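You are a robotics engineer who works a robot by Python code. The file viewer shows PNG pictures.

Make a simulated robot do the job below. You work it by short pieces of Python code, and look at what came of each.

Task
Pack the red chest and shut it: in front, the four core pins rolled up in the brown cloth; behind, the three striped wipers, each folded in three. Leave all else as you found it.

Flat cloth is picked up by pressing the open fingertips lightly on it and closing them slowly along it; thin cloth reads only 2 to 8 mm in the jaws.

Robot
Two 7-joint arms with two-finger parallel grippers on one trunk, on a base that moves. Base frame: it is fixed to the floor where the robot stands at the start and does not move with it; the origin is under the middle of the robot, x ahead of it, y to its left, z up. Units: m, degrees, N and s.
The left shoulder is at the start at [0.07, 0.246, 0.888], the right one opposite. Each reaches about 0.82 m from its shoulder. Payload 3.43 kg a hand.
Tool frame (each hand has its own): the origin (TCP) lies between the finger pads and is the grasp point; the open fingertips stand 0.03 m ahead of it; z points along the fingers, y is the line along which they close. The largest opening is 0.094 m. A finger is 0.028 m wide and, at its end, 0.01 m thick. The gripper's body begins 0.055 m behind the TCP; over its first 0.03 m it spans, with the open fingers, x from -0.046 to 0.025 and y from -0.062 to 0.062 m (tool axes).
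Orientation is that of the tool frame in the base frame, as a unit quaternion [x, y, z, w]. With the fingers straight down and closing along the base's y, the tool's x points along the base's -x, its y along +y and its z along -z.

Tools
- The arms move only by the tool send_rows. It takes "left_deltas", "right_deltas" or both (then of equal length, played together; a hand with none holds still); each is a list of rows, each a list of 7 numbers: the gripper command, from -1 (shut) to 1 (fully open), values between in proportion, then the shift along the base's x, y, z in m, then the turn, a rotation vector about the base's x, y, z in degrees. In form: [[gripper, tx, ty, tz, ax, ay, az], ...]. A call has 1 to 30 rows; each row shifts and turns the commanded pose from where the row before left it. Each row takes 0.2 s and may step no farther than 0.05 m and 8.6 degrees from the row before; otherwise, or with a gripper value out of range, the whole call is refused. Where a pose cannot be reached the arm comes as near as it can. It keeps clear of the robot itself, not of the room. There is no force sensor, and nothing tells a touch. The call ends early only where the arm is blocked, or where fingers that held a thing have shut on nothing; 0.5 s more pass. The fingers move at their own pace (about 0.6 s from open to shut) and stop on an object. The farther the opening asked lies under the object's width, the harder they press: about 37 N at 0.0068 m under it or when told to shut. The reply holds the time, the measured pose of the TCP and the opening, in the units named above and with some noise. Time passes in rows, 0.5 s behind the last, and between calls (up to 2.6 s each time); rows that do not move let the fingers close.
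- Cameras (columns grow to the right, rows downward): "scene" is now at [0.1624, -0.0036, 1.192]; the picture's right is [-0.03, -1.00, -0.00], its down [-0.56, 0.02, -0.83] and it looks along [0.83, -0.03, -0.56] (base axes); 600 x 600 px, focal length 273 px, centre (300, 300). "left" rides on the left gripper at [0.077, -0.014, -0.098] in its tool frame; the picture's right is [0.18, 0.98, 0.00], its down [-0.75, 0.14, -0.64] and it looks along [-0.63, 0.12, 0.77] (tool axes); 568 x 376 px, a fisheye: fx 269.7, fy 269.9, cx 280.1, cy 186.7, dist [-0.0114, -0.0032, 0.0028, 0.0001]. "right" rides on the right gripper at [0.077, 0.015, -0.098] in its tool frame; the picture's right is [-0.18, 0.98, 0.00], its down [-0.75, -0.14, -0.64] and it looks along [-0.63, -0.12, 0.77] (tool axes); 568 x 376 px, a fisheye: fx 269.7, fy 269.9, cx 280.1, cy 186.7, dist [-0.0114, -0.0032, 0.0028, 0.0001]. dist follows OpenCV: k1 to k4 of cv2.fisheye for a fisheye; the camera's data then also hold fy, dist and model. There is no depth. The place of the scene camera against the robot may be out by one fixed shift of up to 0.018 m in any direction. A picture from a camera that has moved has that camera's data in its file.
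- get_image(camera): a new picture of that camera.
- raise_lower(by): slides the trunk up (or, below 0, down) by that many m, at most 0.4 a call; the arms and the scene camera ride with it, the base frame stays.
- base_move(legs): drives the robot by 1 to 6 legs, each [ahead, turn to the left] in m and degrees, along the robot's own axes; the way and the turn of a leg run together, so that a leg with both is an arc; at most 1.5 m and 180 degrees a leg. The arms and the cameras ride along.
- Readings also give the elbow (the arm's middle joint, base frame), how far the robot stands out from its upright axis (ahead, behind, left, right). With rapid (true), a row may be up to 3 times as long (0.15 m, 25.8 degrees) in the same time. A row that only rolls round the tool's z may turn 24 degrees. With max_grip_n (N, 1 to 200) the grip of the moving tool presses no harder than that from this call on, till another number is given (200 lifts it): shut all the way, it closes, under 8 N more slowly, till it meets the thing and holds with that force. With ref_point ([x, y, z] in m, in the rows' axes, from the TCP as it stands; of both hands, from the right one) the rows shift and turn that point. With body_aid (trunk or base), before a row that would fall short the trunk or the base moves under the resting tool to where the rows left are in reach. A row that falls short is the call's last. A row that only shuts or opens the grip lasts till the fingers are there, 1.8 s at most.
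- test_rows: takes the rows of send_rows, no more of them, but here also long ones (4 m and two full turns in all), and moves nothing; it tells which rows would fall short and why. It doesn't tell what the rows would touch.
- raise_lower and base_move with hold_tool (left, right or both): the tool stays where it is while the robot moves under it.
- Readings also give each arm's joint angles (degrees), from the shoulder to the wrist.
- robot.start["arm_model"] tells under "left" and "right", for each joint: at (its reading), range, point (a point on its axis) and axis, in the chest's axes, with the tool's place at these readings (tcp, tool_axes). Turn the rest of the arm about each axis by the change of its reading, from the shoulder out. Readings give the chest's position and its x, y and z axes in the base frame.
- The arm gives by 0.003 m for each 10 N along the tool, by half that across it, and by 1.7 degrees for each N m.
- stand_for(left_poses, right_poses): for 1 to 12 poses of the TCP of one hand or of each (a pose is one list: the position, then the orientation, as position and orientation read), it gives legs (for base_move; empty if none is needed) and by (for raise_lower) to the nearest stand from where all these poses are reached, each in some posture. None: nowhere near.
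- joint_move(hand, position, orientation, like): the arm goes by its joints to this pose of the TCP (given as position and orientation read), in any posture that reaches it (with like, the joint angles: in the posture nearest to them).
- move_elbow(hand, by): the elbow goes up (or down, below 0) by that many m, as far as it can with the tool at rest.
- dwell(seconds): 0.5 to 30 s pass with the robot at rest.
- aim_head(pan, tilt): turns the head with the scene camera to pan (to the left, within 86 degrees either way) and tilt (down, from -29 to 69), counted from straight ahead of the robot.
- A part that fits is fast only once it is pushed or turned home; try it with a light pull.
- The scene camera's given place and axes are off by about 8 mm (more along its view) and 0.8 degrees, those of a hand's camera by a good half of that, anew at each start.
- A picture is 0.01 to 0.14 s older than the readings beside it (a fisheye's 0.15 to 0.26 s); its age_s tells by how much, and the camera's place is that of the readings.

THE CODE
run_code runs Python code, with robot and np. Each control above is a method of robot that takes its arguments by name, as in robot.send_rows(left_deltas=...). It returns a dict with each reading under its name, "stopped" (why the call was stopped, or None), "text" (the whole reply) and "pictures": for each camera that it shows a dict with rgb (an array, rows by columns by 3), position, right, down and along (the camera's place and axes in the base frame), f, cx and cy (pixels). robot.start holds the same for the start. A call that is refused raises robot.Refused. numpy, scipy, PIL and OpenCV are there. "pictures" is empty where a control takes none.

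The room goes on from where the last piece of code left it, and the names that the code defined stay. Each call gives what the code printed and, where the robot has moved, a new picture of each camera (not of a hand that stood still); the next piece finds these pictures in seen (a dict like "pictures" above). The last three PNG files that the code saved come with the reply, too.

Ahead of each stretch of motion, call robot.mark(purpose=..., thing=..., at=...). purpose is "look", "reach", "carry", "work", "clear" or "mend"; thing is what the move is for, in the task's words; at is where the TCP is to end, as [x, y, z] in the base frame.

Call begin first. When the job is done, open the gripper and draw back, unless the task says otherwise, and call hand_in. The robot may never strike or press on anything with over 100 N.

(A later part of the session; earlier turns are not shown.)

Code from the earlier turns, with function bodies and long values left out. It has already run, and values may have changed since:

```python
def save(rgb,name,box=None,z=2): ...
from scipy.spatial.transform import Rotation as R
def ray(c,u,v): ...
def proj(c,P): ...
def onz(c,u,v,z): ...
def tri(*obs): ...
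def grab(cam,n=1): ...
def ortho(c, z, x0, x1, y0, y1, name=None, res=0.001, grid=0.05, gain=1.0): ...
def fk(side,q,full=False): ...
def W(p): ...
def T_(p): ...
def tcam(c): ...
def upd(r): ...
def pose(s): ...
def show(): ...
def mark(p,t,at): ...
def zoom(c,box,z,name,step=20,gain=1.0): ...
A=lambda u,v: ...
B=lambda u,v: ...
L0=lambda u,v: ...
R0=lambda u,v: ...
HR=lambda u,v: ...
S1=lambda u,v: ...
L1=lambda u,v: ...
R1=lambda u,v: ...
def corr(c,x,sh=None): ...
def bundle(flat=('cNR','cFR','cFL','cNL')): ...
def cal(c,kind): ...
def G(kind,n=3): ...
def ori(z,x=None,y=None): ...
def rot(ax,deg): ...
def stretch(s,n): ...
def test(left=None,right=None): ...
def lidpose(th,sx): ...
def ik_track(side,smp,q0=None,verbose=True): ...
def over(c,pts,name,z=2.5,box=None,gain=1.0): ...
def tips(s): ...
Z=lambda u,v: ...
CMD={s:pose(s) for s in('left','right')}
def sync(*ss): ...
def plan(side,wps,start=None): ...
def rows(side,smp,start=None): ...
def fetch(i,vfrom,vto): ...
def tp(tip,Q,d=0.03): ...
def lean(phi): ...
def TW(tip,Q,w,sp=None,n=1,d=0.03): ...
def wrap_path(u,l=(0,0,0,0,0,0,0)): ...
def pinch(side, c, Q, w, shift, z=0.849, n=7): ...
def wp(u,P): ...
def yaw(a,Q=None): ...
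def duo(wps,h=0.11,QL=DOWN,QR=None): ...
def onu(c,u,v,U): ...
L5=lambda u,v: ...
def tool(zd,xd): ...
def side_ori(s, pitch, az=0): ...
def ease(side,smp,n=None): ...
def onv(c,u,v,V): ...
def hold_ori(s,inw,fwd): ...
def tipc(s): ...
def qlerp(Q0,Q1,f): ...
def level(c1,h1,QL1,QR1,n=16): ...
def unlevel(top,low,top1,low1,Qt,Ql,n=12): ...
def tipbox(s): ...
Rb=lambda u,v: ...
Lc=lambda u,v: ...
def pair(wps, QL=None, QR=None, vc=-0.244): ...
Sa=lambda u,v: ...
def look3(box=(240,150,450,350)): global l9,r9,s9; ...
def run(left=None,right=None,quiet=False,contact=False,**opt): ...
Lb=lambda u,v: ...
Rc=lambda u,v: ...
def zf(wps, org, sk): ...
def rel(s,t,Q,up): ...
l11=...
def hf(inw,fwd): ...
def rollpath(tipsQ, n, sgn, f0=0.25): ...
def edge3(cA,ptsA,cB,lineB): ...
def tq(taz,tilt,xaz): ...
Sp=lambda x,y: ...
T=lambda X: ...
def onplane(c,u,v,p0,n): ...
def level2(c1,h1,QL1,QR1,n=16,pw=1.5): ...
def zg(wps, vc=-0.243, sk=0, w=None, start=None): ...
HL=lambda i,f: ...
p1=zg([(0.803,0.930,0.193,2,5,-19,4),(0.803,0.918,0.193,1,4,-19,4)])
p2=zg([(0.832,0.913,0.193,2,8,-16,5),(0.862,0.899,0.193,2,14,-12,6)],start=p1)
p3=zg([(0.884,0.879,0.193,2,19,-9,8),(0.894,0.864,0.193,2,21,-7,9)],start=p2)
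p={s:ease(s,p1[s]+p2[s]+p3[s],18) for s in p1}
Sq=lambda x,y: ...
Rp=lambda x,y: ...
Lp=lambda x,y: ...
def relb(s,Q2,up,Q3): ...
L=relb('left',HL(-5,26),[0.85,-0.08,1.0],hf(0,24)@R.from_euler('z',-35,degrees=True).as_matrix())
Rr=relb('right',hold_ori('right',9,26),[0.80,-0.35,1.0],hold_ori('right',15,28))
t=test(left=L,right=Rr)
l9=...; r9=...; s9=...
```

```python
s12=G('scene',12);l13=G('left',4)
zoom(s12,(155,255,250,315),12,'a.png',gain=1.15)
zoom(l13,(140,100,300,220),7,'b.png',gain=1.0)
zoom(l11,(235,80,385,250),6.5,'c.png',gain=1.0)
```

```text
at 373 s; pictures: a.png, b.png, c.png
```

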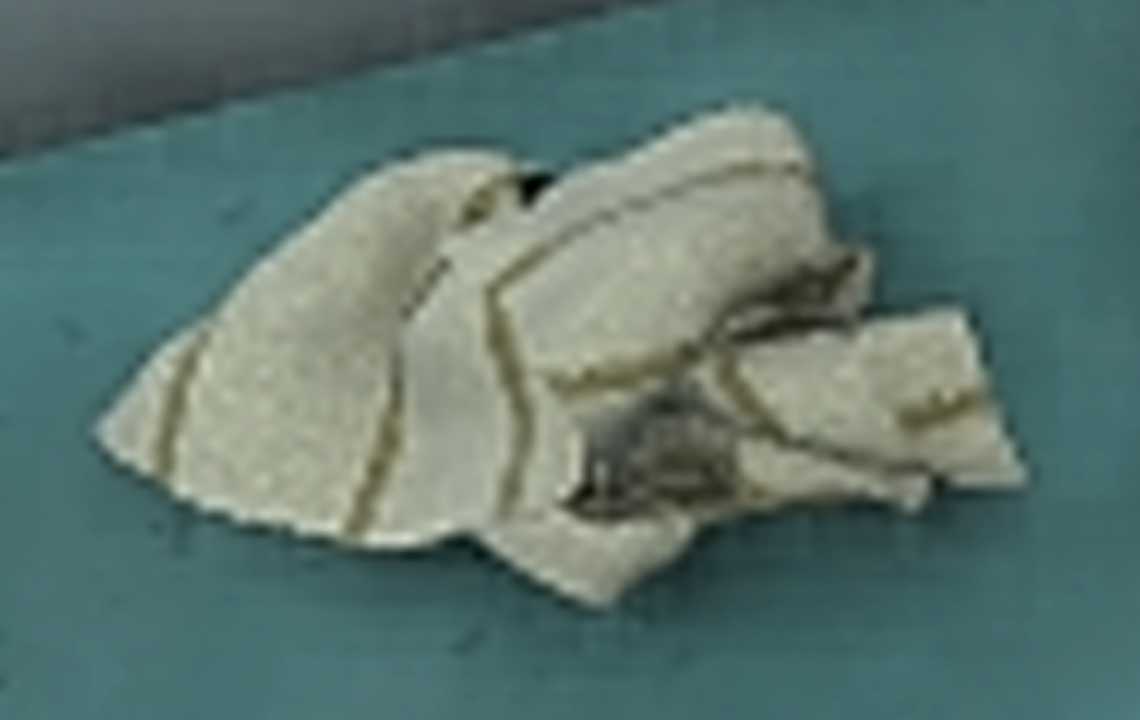

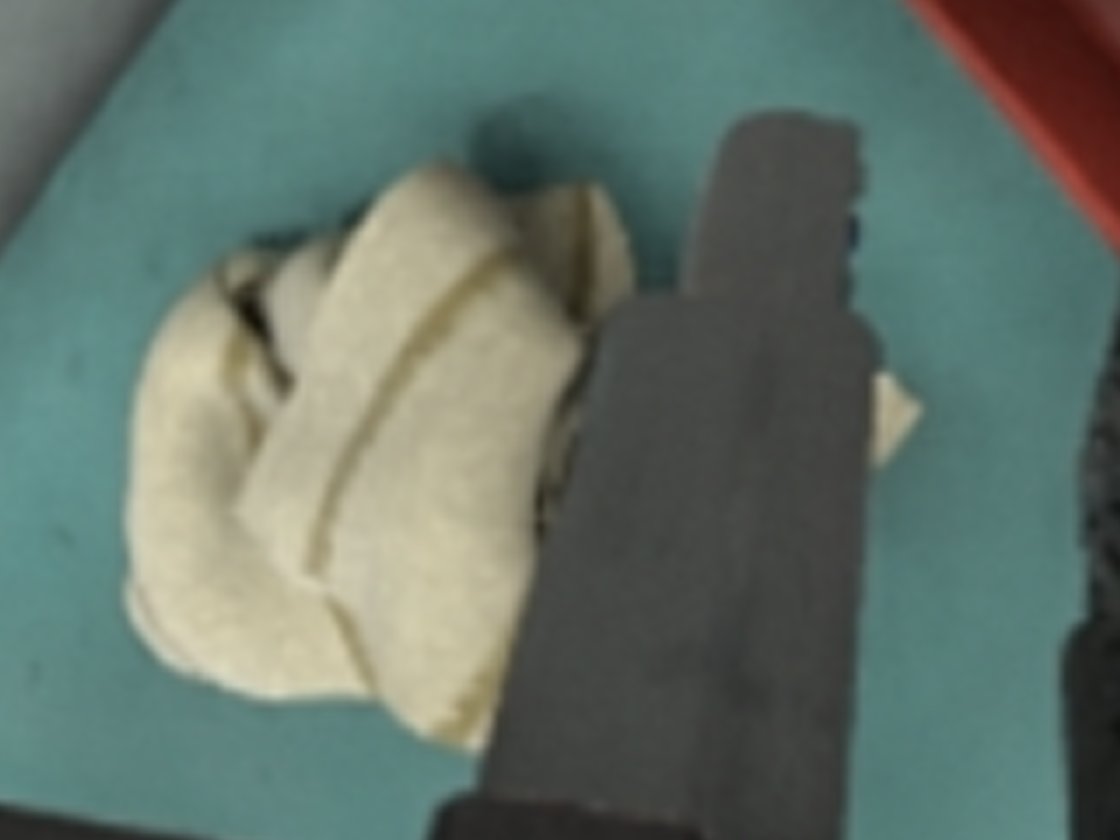

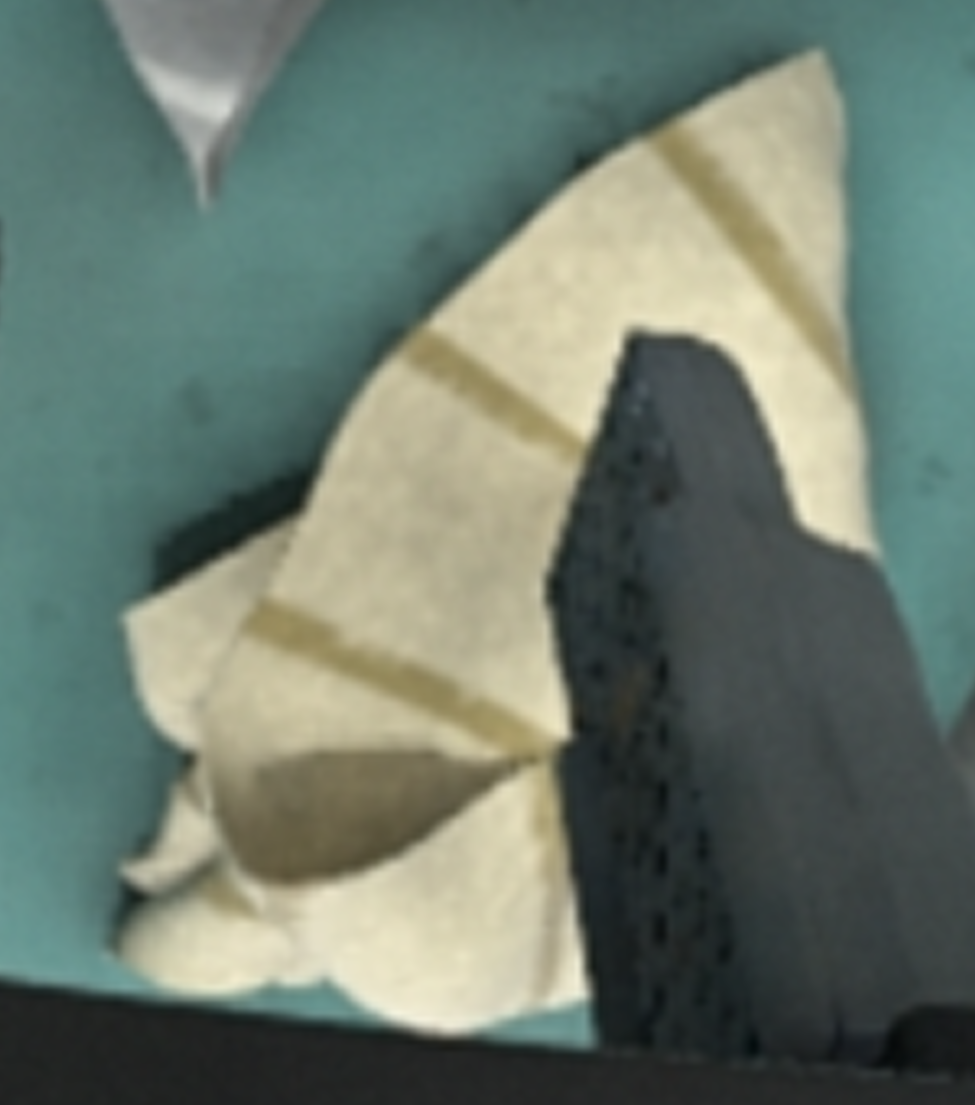

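```python
Q=tq(0,18,15)
L=ease('left',plan('left',[TW([0.815,0.045,0.93],Q,0.05,0.03,3)]),11)
t=test(left=L)
if 'every row' in t['text']:
    mark('reach','yellow striped wiper',L[-1][0])
    r=run(left=L)
    l14=G('left',4)
    zoom(l14,(130,0,430,220),4,'a.png',gain=1.0)
    ortho(l14,0.828,0.79,1.02,-0.04,0.24,'b.png',0.00025,0.05,1.0)
```

```text
every row is in reach
left at [0.8067 0.0448 0.9593] err [ 0.001  -0.0002  0.0008] ang 0.3 w 0.0508 q [ 88.  52.  84. 115. -82. -98. -52.]
at 376 s; pictures: scene, left, a.png, b.png
```

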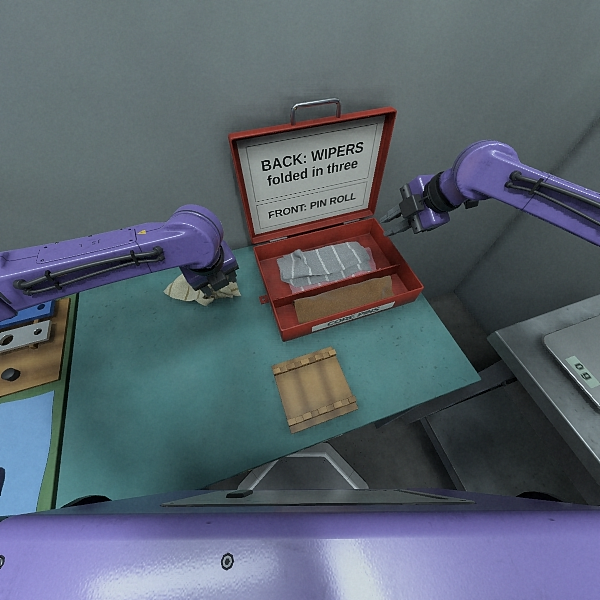

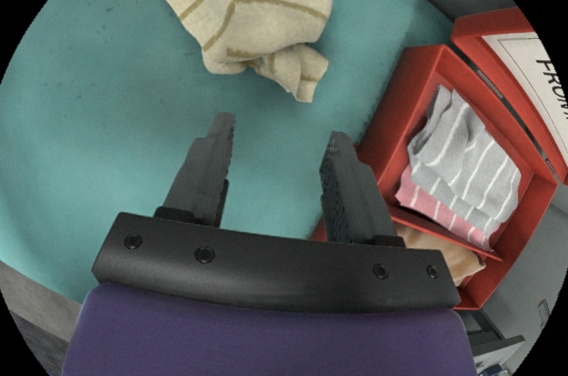

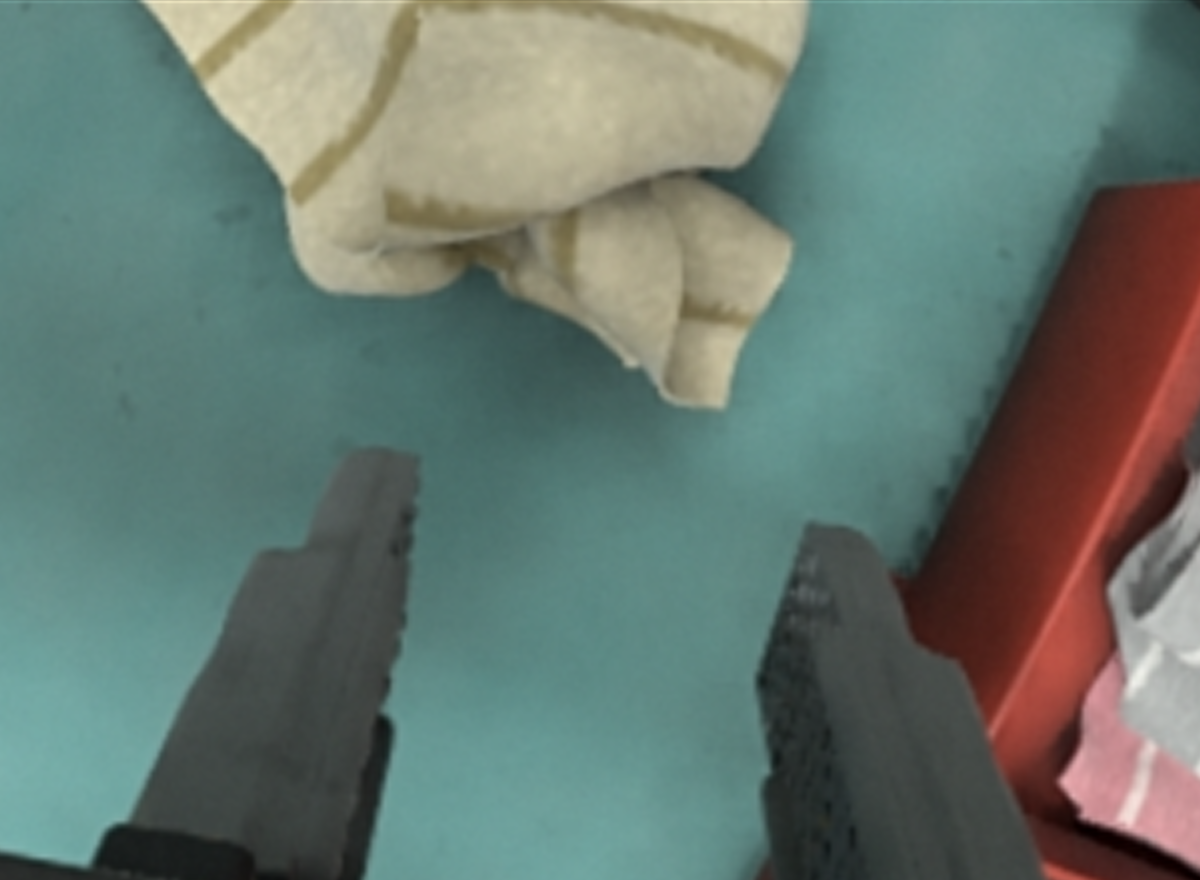

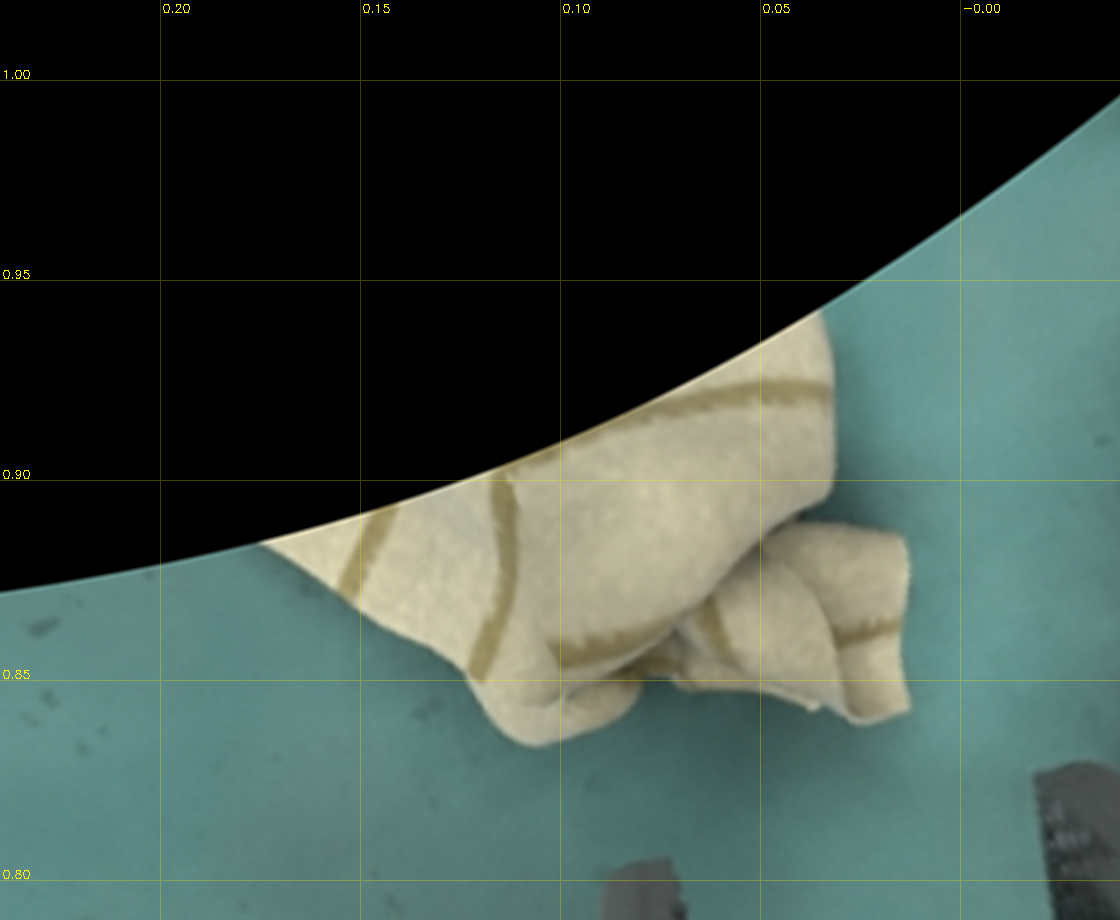

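```python
Qp=tq(0,3,80)
L=ease('left',plan('left',[TW([0.885,0.14,0.925],qlerp(CMD['left'][1],Qp,0.65),0.056,0.035,3),TW([0.924,0.189,0.872],Qp,0.058,0.03,3)]),13)
t=test(left=L)
if 'every row' in t['text']:
    mark('reach','yellow striped wiper',L[-1][0])
    r=run(left=L)
    l15=G('left',3)
    p,Q=pose('left');c=np.array([0.924,0.189,0.82])
    over(l15,[c+Q[:,0]*a+Q[:,1]*b for a in(-.014,.014) for b in(-.029,.029)],'a.png',4,(130,20,430,240),1.0)
```

```text
every row is in reach
left at [0.9235 0.1894 0.9023] err [0.0011 0.0004 0.0003] ang 0.1 w 0.0568 q [ 84.  57.  83.  82. -67. -90. -29.]
at 379 s; pictures: scene, left, a.png
```

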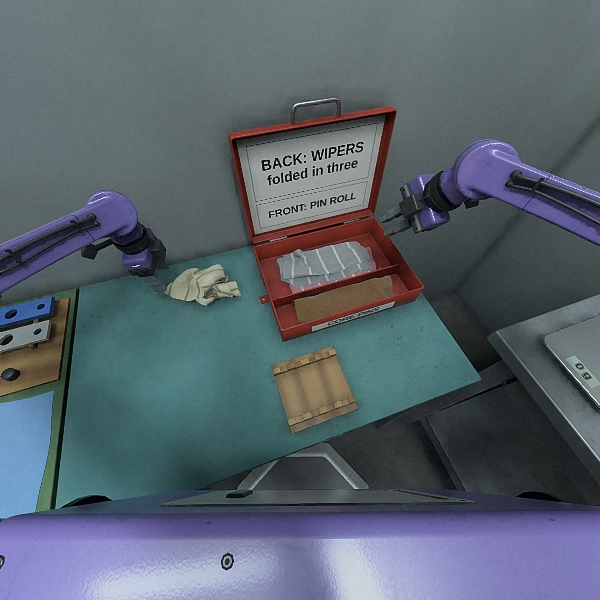

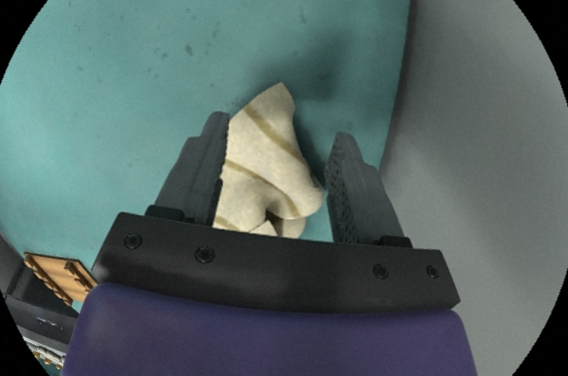

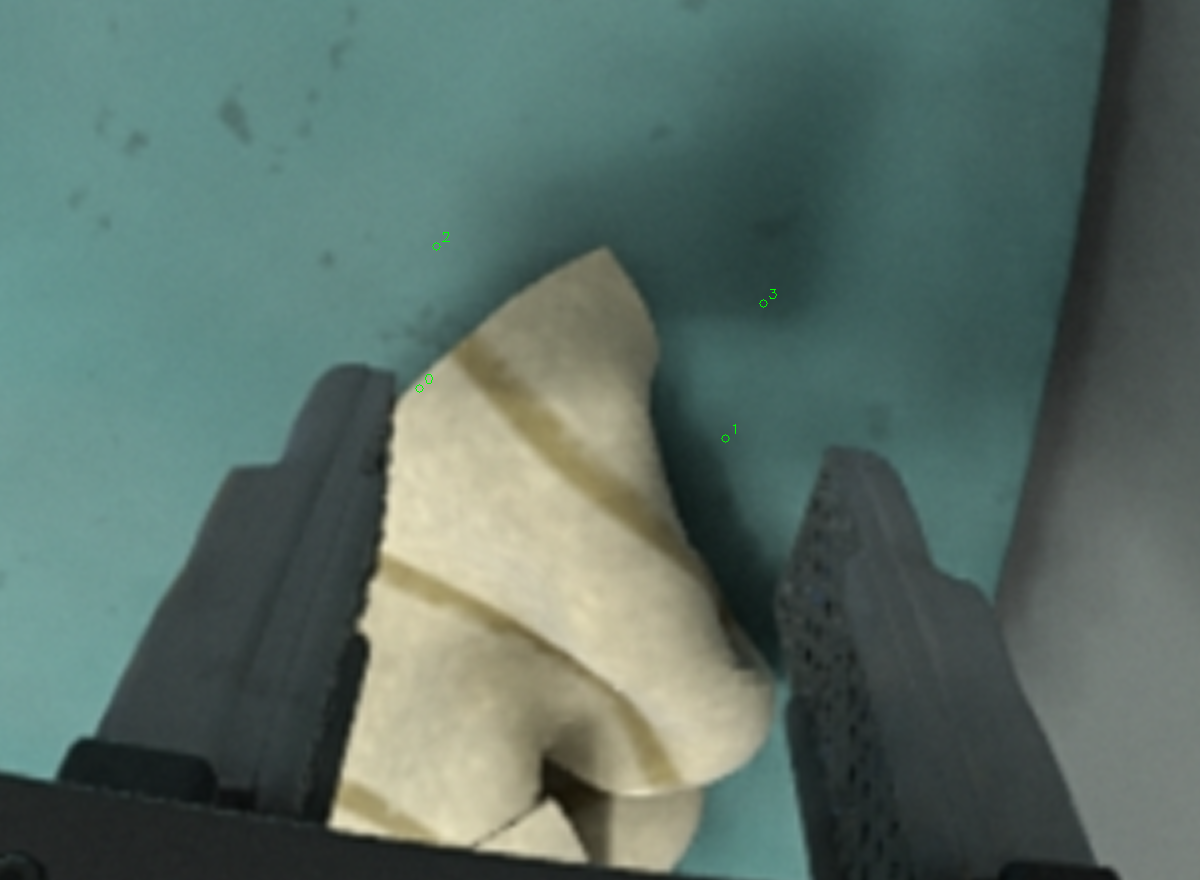

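```python
A_=lambda x,y:(l15,130+x/4,20+y/4);B_=lambda x,y:(l13,140+x/7,100+y/7);C_=lambda x,y:(s12,155+x/12,255+y/12);D_=lambda x,y:(l11,235+x/6.5,80+y/6.5);E_=lambda x,y:(l14,130+x/4,y/4)
print('S',tri(A_(553,800),B_(240,515)),tri(A_(553,800),B_(240,515),C_(445,245)))
print('st5 end',tri(B_(315,585),C_(492,293),E_(420,5)))
print('st2 top',tri(A_(660,780),B_(230,380),C_(480,205)))
print('A',tri(A_(607,247),C_(97,432),D_(822,48)))
print('st1 end',tri(A_(460,343),C_(163,480),D_(660,133)))
print('arch top st4',tri(B_(450,745),C_(548,383),E_(387,207)))
zoom(l15,(230,170,330,245),11,'a.png',gain=1.2)
```

```text
S (array([0.9165, 0.1193, 0.8647]), [0.0005, 0.0005]) (array([0.9168, 0.1164, 0.8647]), [0.0022, 0.0022, 0.0032])
st5 end (array([0.8925, 0.1052, 0.8751]), [0.002, 0.002, 0.0026])
st2 top (array([0.9387, 0.1089, 0.8516]), [0.0015, 0.002, 0.0015])
A (array([0.9281, 0.2058, 0.8183]), [0.0013, 0.0018, 0.0006])
st1 end (array([0.9026, 0.1904, 0.8261]), [0.002, 0.0027, 0.0012])
arch top st4 (array([0.8538, 0.0939, 0.8884]), [0.0013, 0.0015, 0.0023])
at 379 s; pictures: a.png
```

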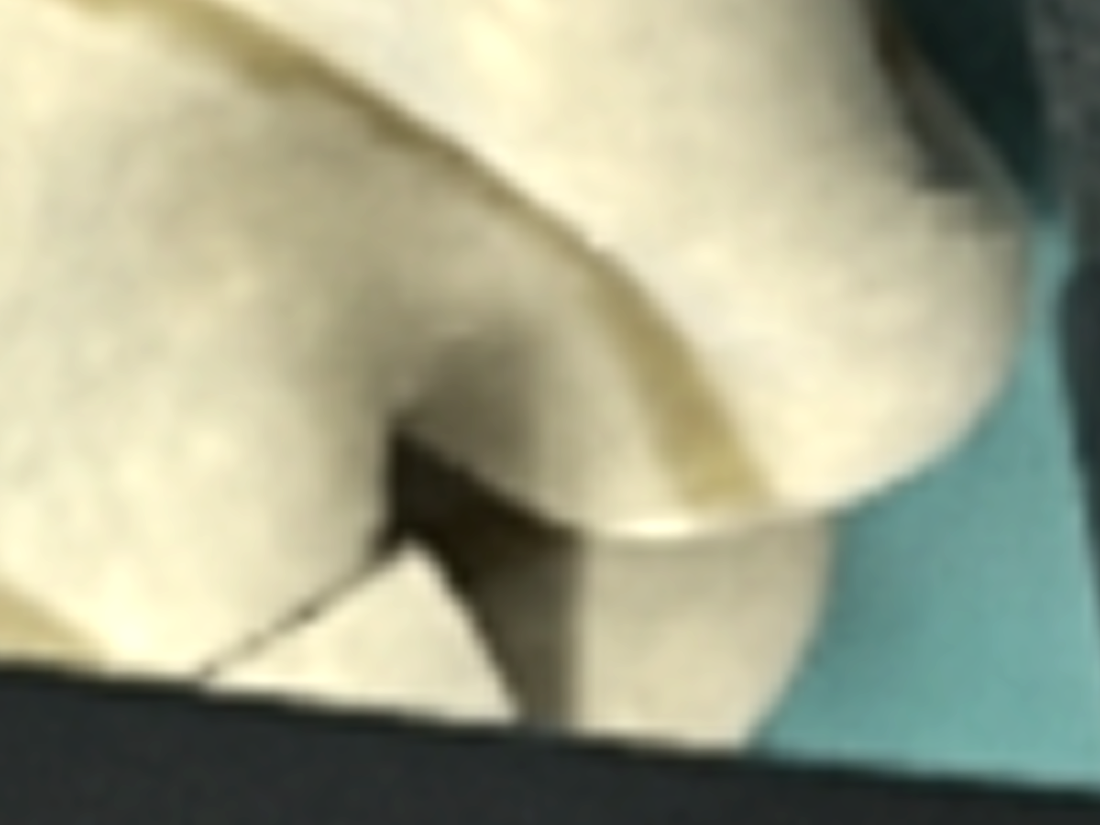

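```python
def liftpath(x1,taz,tilt,end,n=34,start=None,x0=80):
    pts=[np.array([0.920,0.189,0.8195]),np.array([0.905,0.16,0.98]),np.array([0.85,0.125,1.19]),np.array(end,float)]
    d=np.r_[0,np.cumsum([np.linalg.norm(b-a) for a,b in zip(pts,pts[1:])])];out=[]
    k=np.arange(n)+0.5;rr=0.2*n;v=np.minimum(1,np.minimum(k/rr,(n-k)/rr));ss=np.cumsum(v)/v.sum()
    t0=np.array([np.radians(3),0]);t1=np.radians(tilt)*np.array([np.cos(np.radians(taz)),np.sin(np.radians(taz))])
    for s in ss:
        tip=np.array([np.interp(min(1,s*1.15)*d[-1],d,[q[j] for q in pts]) for j in range(3)]);f=np.clip((s-0.15)/0.85,0,1)
        tv=t0+(t1-t0)*s+np.array([0.30*np.sin(np.pi*s),0]);Q=tq(np.degrees(np.arctan2(tv[1],tv[0])),np.degrees(np.linalg.norm(tv)),x0+(x1-x0)*f);out.append((tp(tip,Q),Q,0))
    return out
for a in[(-115,-115,55),(-100,-100,60),(205,0,15),(215,-30,20)]:
    print(a);P=liftpath(*a,[0.74,0.06,1.28]);o=ik_track('left',P,verbose=False);print(o[len(o)//2],o[-1],max(x[1] for x in o))
```

```text
(-115, -115, 55)
(array([  97.,   70.,  105.,   99.,  -38., -105., -107.]), 0.0) (array([  78.,   53.,  147.,   95.,   -5., -125., -172.]), 12.0) 12.0
(-100, -100, 60)
(array([  96.,   76.,  105.,  106.,  -44.,  -92., -109.]), 0.0) (array([  76.,   63.,  147.,  106.,  -18., -104., -172.]), 26.9) 26.9
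(205, 0, 15)
(array([ 116.,   64.,   86.,  113.,  -59., -114.,   63.]), 0.0) (array([ 151.,   42.,   70.,  101.,  -14., -125.,  140.]), 0.0) 0.0
(215, -30, 20)
(array([ 113.,   68.,   90.,  115.,  -62., -108.,   64.]), 0.0) (array([ 146.,   51.,   78.,  107.,  -21., -118.,  149.]), 0.0) 0.0
at 379 s; pictures: none, as the robot has not moved
```

```python
Lg=plan('left',[TW([0.920,0.189,0.832],Qp,0.058,0.022,2),TW([0.920,0.189,0.8195],Qp,0.056,0.007,2),TW([0.920,0.189,0.8195],Qp,0.012,None,5),(None,None,0,None,2),(None,None,0,None,1)])
t=test(left=Lg)
if 'every row' in t['text']:
    mark('reach','yellow striped wiper',Lg[-1][0])
    r=run(left=Lg)
    l9=G('left',1);s9=G('scene',2);zoom(l9,(140,0,440,240),3.6,'a.png',gain=1.1);zoom(s9,(130,240,250,320),9,'b.png',gain=1.2)
```

```text
every row is in reach
left at [0.9194 0.1893 0.8507] err [0.0009 0.0003 0.0012] ang 0.3 w 0.0063 q [ 78.  55.  83.  80. -72. -82. -32.]
at 393 s; pictures: scene, left, a.png, b.png
```

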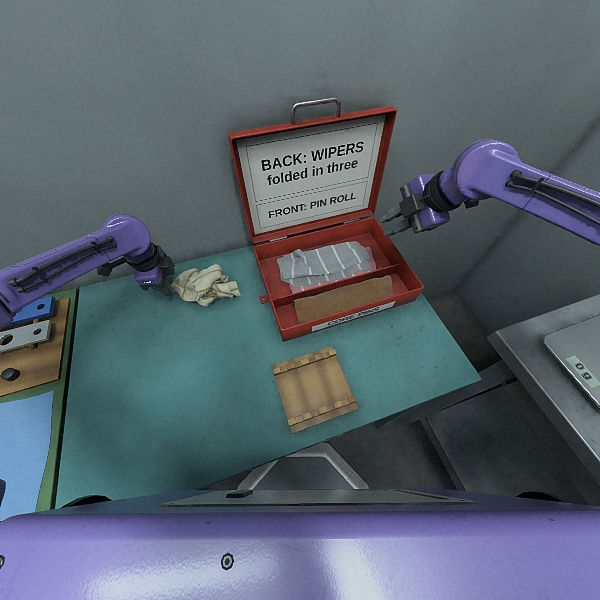

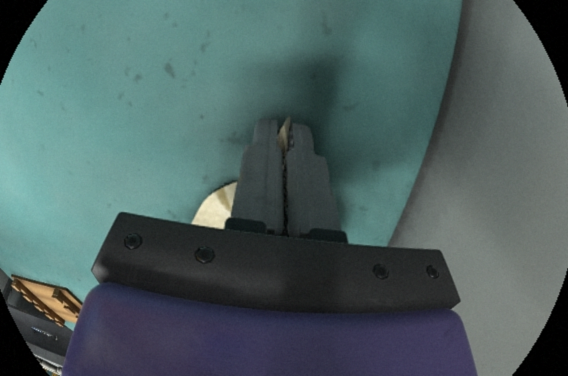

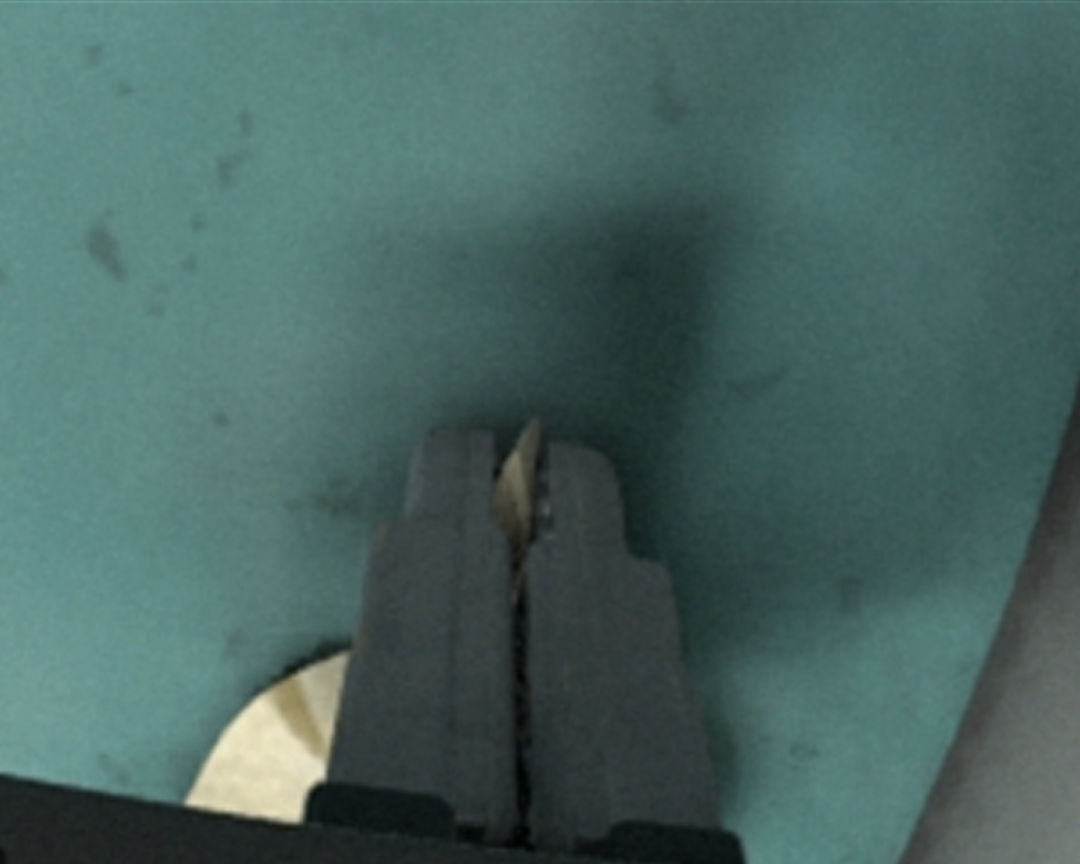

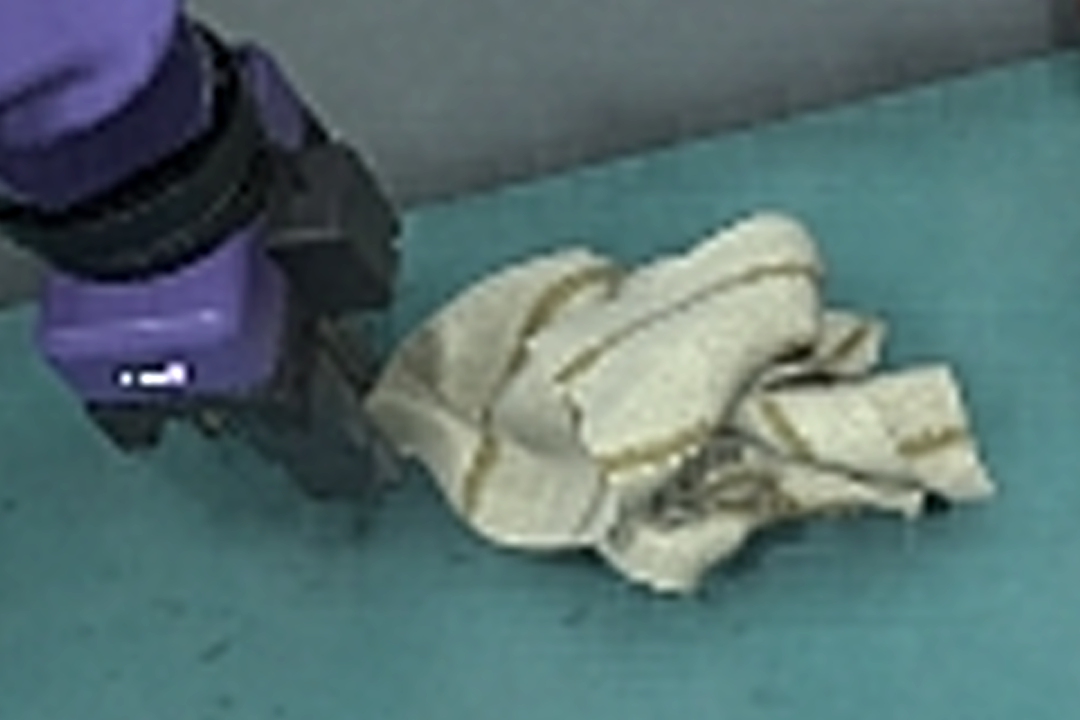

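```python
P=liftpath(205,-10,18,[0.735,0.06,1.285],n=34)
Qs=side_ori('right',28,40)
Rr=ease('right',plan('right',[TW([0.675,-0.085,1.10],Qs,0.02,0.03,12)]),34)
t=test(left=P,right=Rr)
if 'every row' in t['text']:
    mark('carry','yellow striped wiper',P[-1][0])
    r=run(left=P,right=Rr)
    upd(robot.dwell(seconds=1.5))
    s9=G('scene',1);l9=G('left',1);r9=G('right',1)
    zoom(s9,(90,80,330,340),4.3,'a.png',gain=1.3);zoom(l9,(100,0,480,260),3,'b.png',gain=1.0);zoom(r9,(140,0,440,240),4,'c.png',gain=1.1)
```

```text
every row is in reach
left at [0.7273 0.0617 1.3143] err [0.0014 0.0001 0.0008] ang 0.3 w 0.0063 q [ 150.   46.   75.  104.  -17. -124.  142.]
right at [ 0.6569 -0.1054  1.1142] err [-0.0011 -0.0001  0.0001] ang 0.4 w 0.0207 q [104.  58.  80. 136. -96. -29.  29.]
at 406 s; pictures: scene, right, left, a.png, b.png, c.png
```

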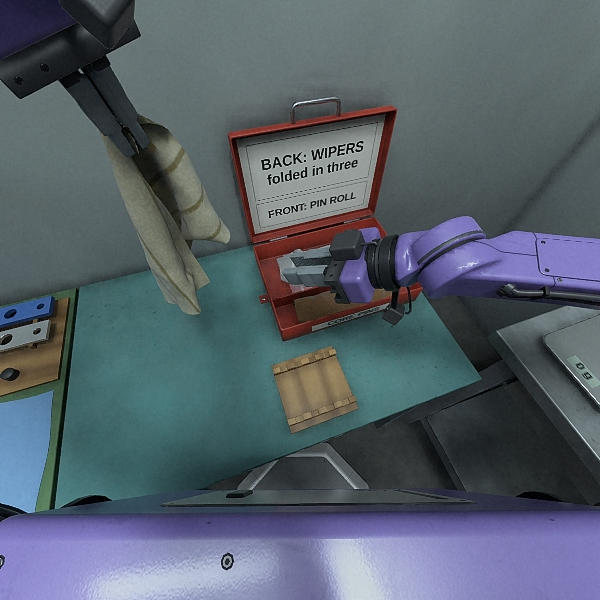

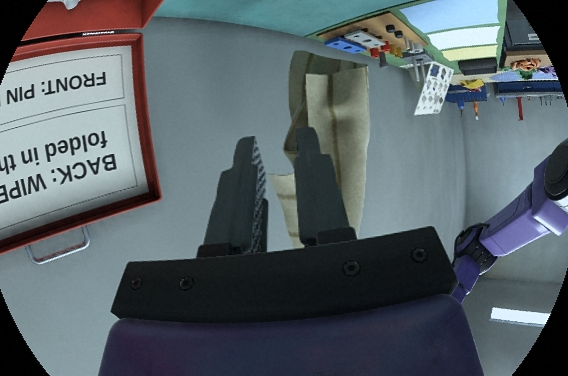

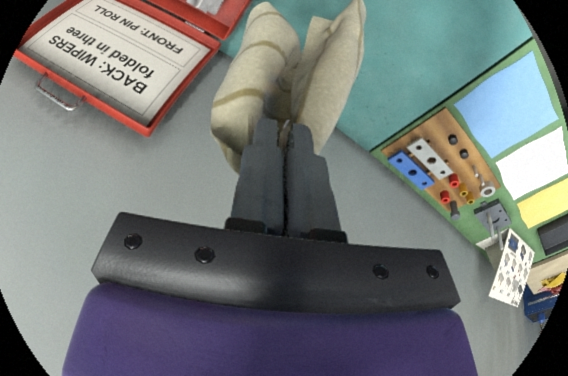

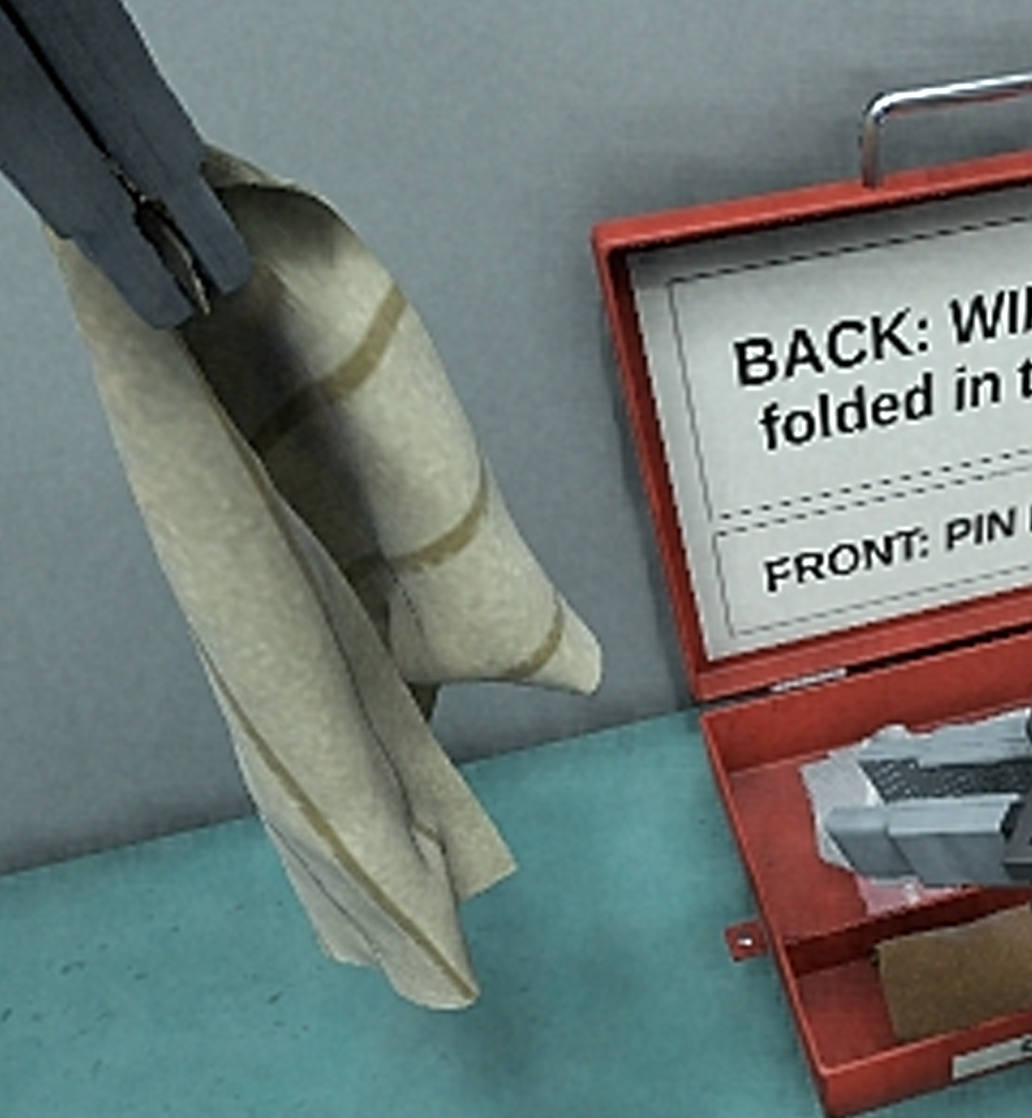

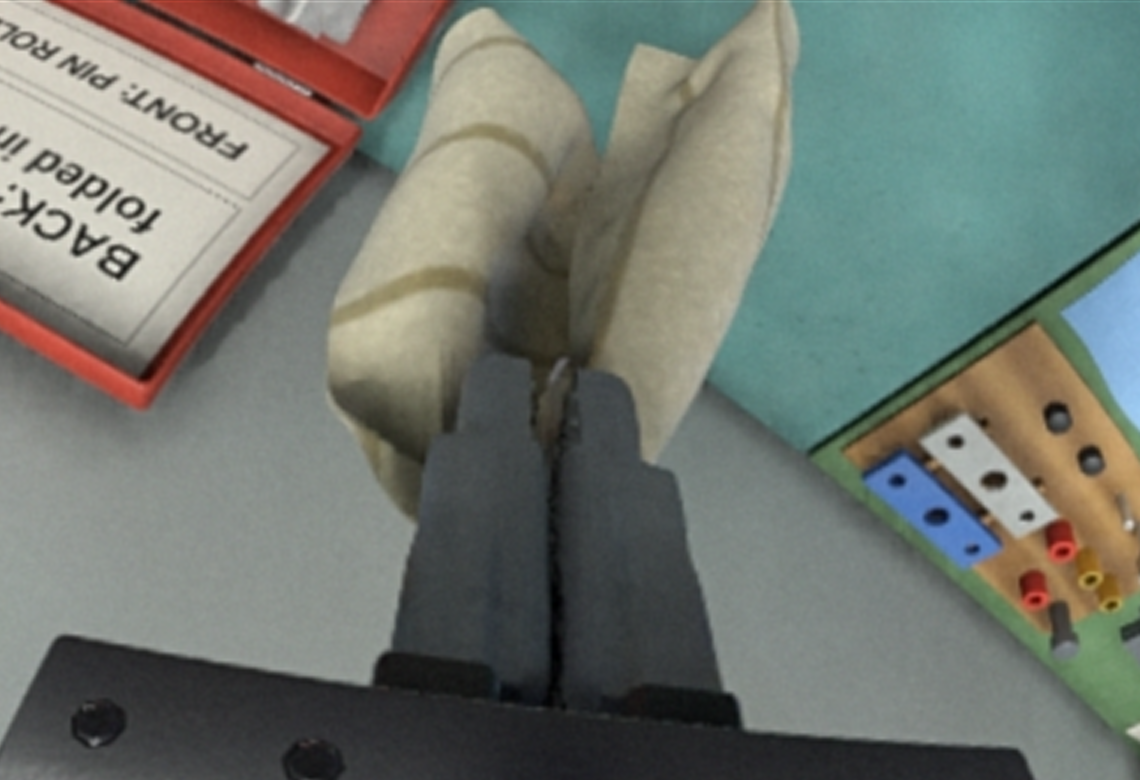

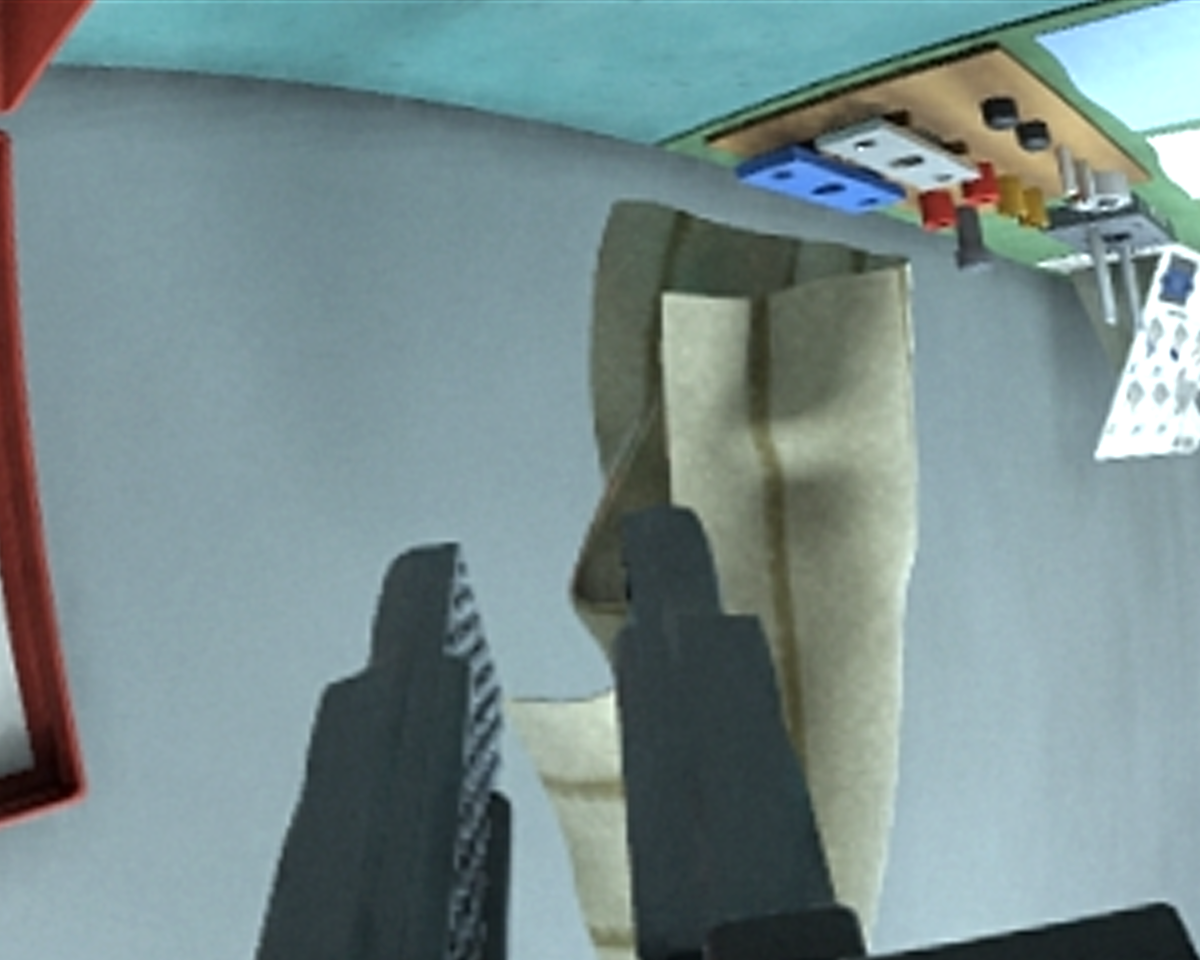

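```python
s9=G('scene',3);r9=G('right',2);l9=G('left',2)
zoom(s9,(175,185,245,255),14,'a.png',gain=1.4);zoom(r9,(250,130,320,245),9,'b.png',gain=1.0);zoom(l9,(205,0,315,115),9,'c.png',gain=1.1)
```

```text
at 410 s; pictures: a.png, b.png, c.png
```

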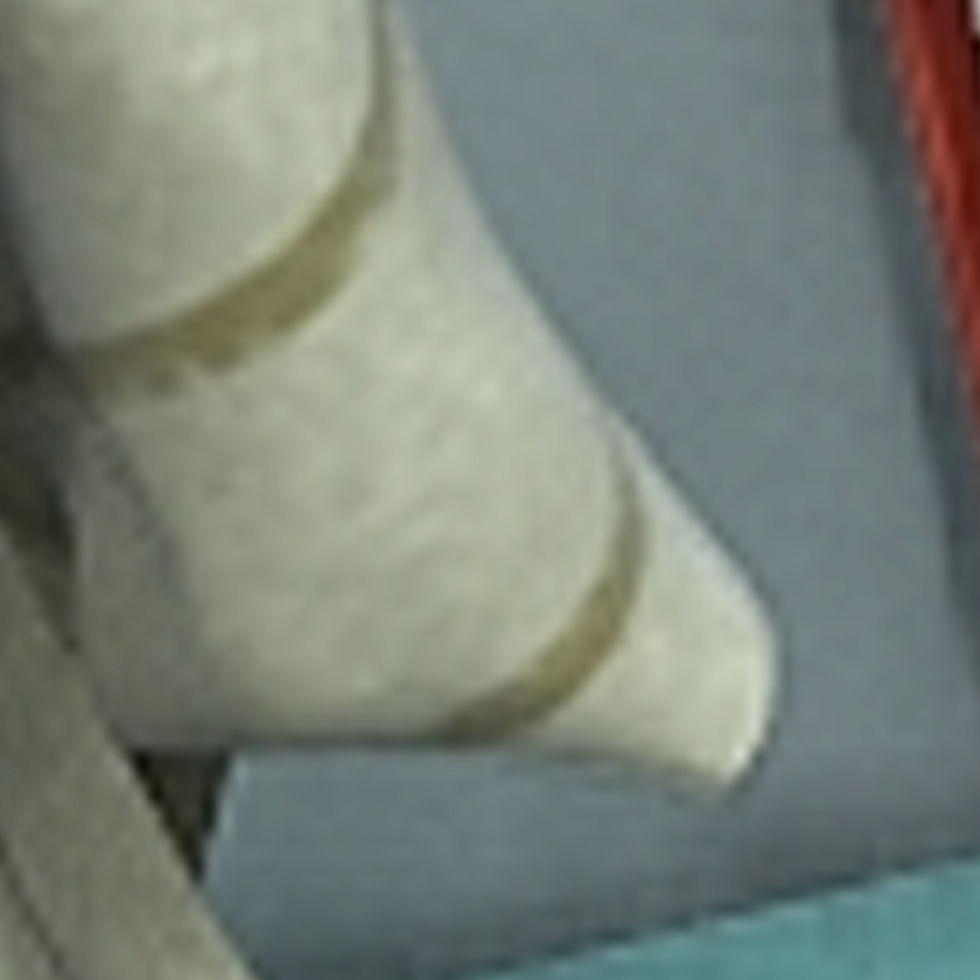

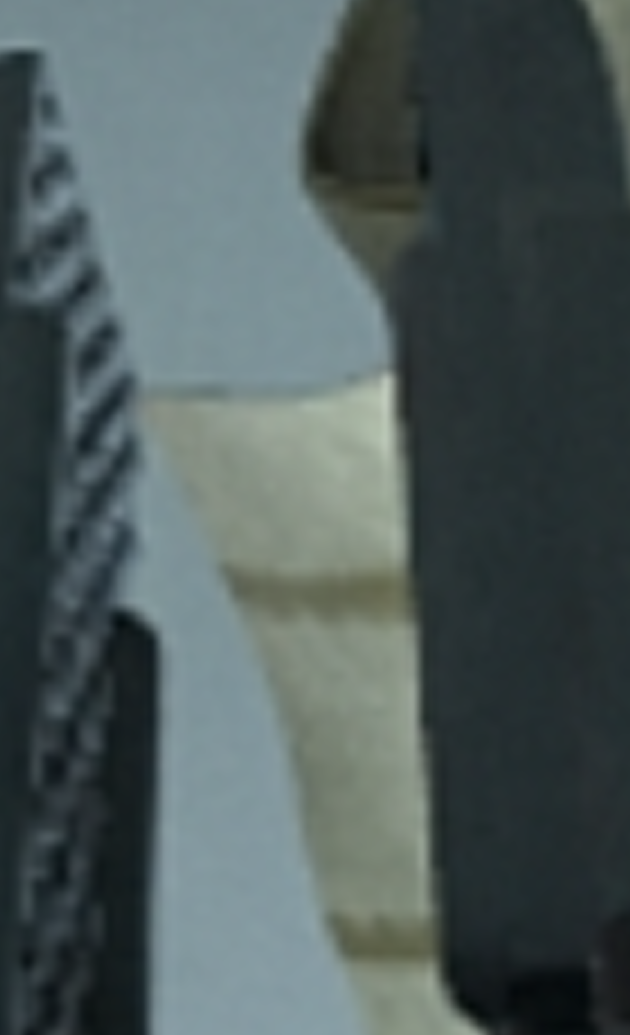

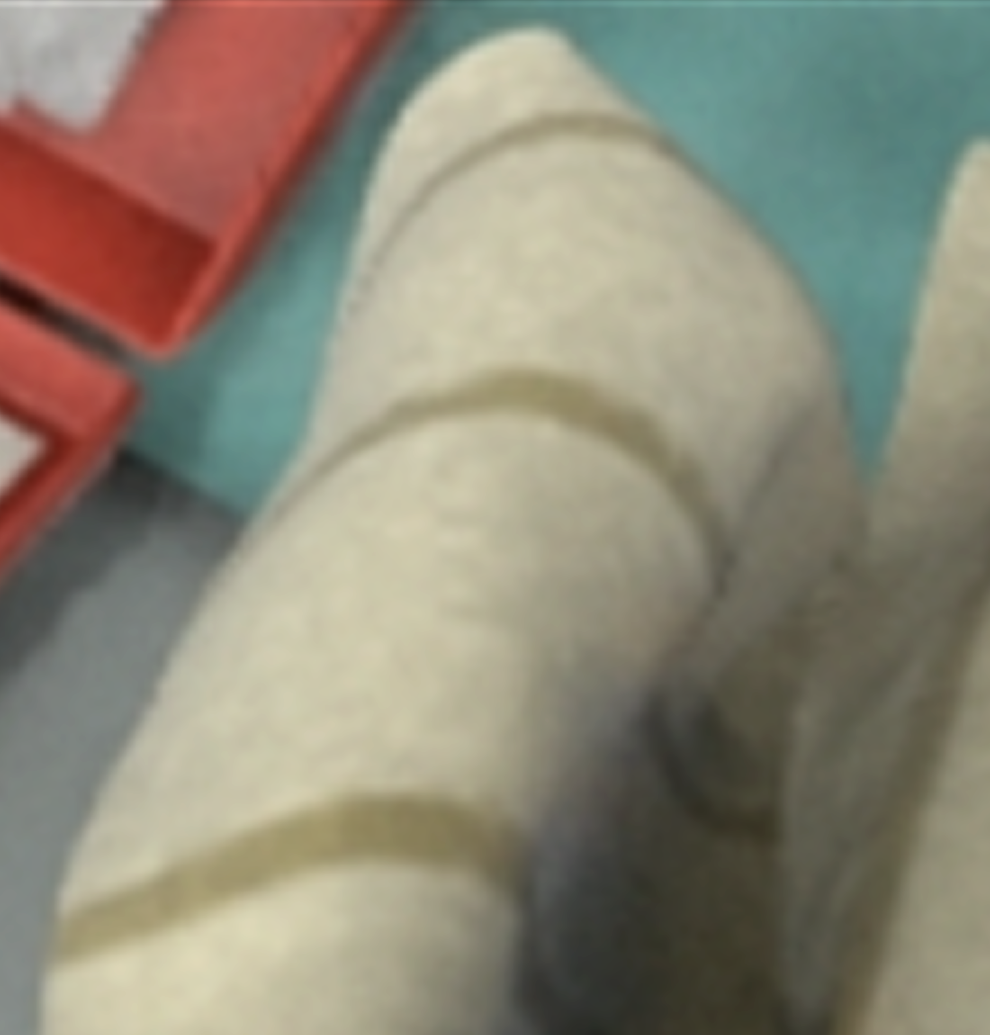

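```python
Sq=lambda x,y:(s9,175+x/14,185+y/14);Rp=lambda x,y:(r9,250+x/9,130+y/9);Lp=lambda x,y:(l9,205+x/9,y/9)
B,e=tri(Sq(725,790),Lp(550,30));print('bend',B,e,(proj(r9,B)-[250,130])*9)
o,d=ray(*Rp(148,398))
for k in np.arange(0.22,0.30,0.01):
    X=o+d*k;print(X.round(3),((proj(s9,X)-[175,185])*14).round(),((proj(l9,X)-[205,0])*9).round(),round(np.linalg.norm(X-B),3))
```

```text
bend [ 0.738  -0.0025  1.1225] [0.001, 0.001] [425.4948 305.6706]
[ 0.73  -0.049  1.122] [1145.  745.] [ 225. -225.] 0.047
[ 0.738 -0.043  1.123] [1072.  704.] [ 237. -145.] 0.04
[ 0.745 -0.036  1.125] [998. 663.] [250. -65.] 0.035
[ 0.753 -0.03   1.126] [926. 622.] [263.  16.] 0.032
[ 0.76  -0.024  1.128] [853. 581.] [276.  96.] 0.031
[ 0.768 -0.017  1.129] [782. 541.] [289. 175.] 0.034
[ 0.775 -0.011  1.131] [710. 501.] [302. 255.] 0.039
[ 0.783 -0.004  1.132] [640. 461.] [315. 333.] 0.046
at 410 s; pictures: none, as the robot has not moved
```

```python
Qa=tq(-55,20,100);t0=tipc('left');t1=np.array([0.77,0.06,1.285])
P=ease('left',plan('left',[TW(t0+(t1-t0)*f,qlerp(CMD['left'][1],Qa,f),None,0.03,1) for f in np.linspace(0,1,15)[1:]]),19)
Qs=side_ori('right',28,20);Sp_=np.array([0.695,0.034,1.12])
Rr=ease('right',plan('right',[TW(Sp_-Qs[:,2]*0.085,Qs,0.02,0.03,12)]),19)
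t=test(left=P,right=Rr)
if 'every row' in t['text']:
    mark('reach','yellow striped wiper, its second corner',Rr[-1][0])
    r=run(left=P,right=Rr)
    upd(robot.dwell(seconds=1.5))
    s9=G('scene',1);l9=G('left',1);r9=G('right',1)
    zoom(s9,(90,80,330,340),4.3,'a.png',gain=1.3);zoom(l9,(100,0,480,260),3,'b.png',gain=1.0);zoom(r9,(140,0,440,240),4,'c.png',gain=1.1)
```

```text
every row is in reach
left at [0.7655 0.068  1.3137] err [ 0.0013 -0.0004  0.0005] ang 0.3 w 0.0063 q [ 120.   51.  106.   99.  -20. -132.   44.]
right at [ 0.6591 -0.0605  1.1741] err [-0.0012  0.0009  0.0001] ang 0.3 w 0.0207 q [100.  48.  94. 124. -50. -41. -10.]
at 416 s; pictures: scene, right, left, a.png, b.png, c.png
```

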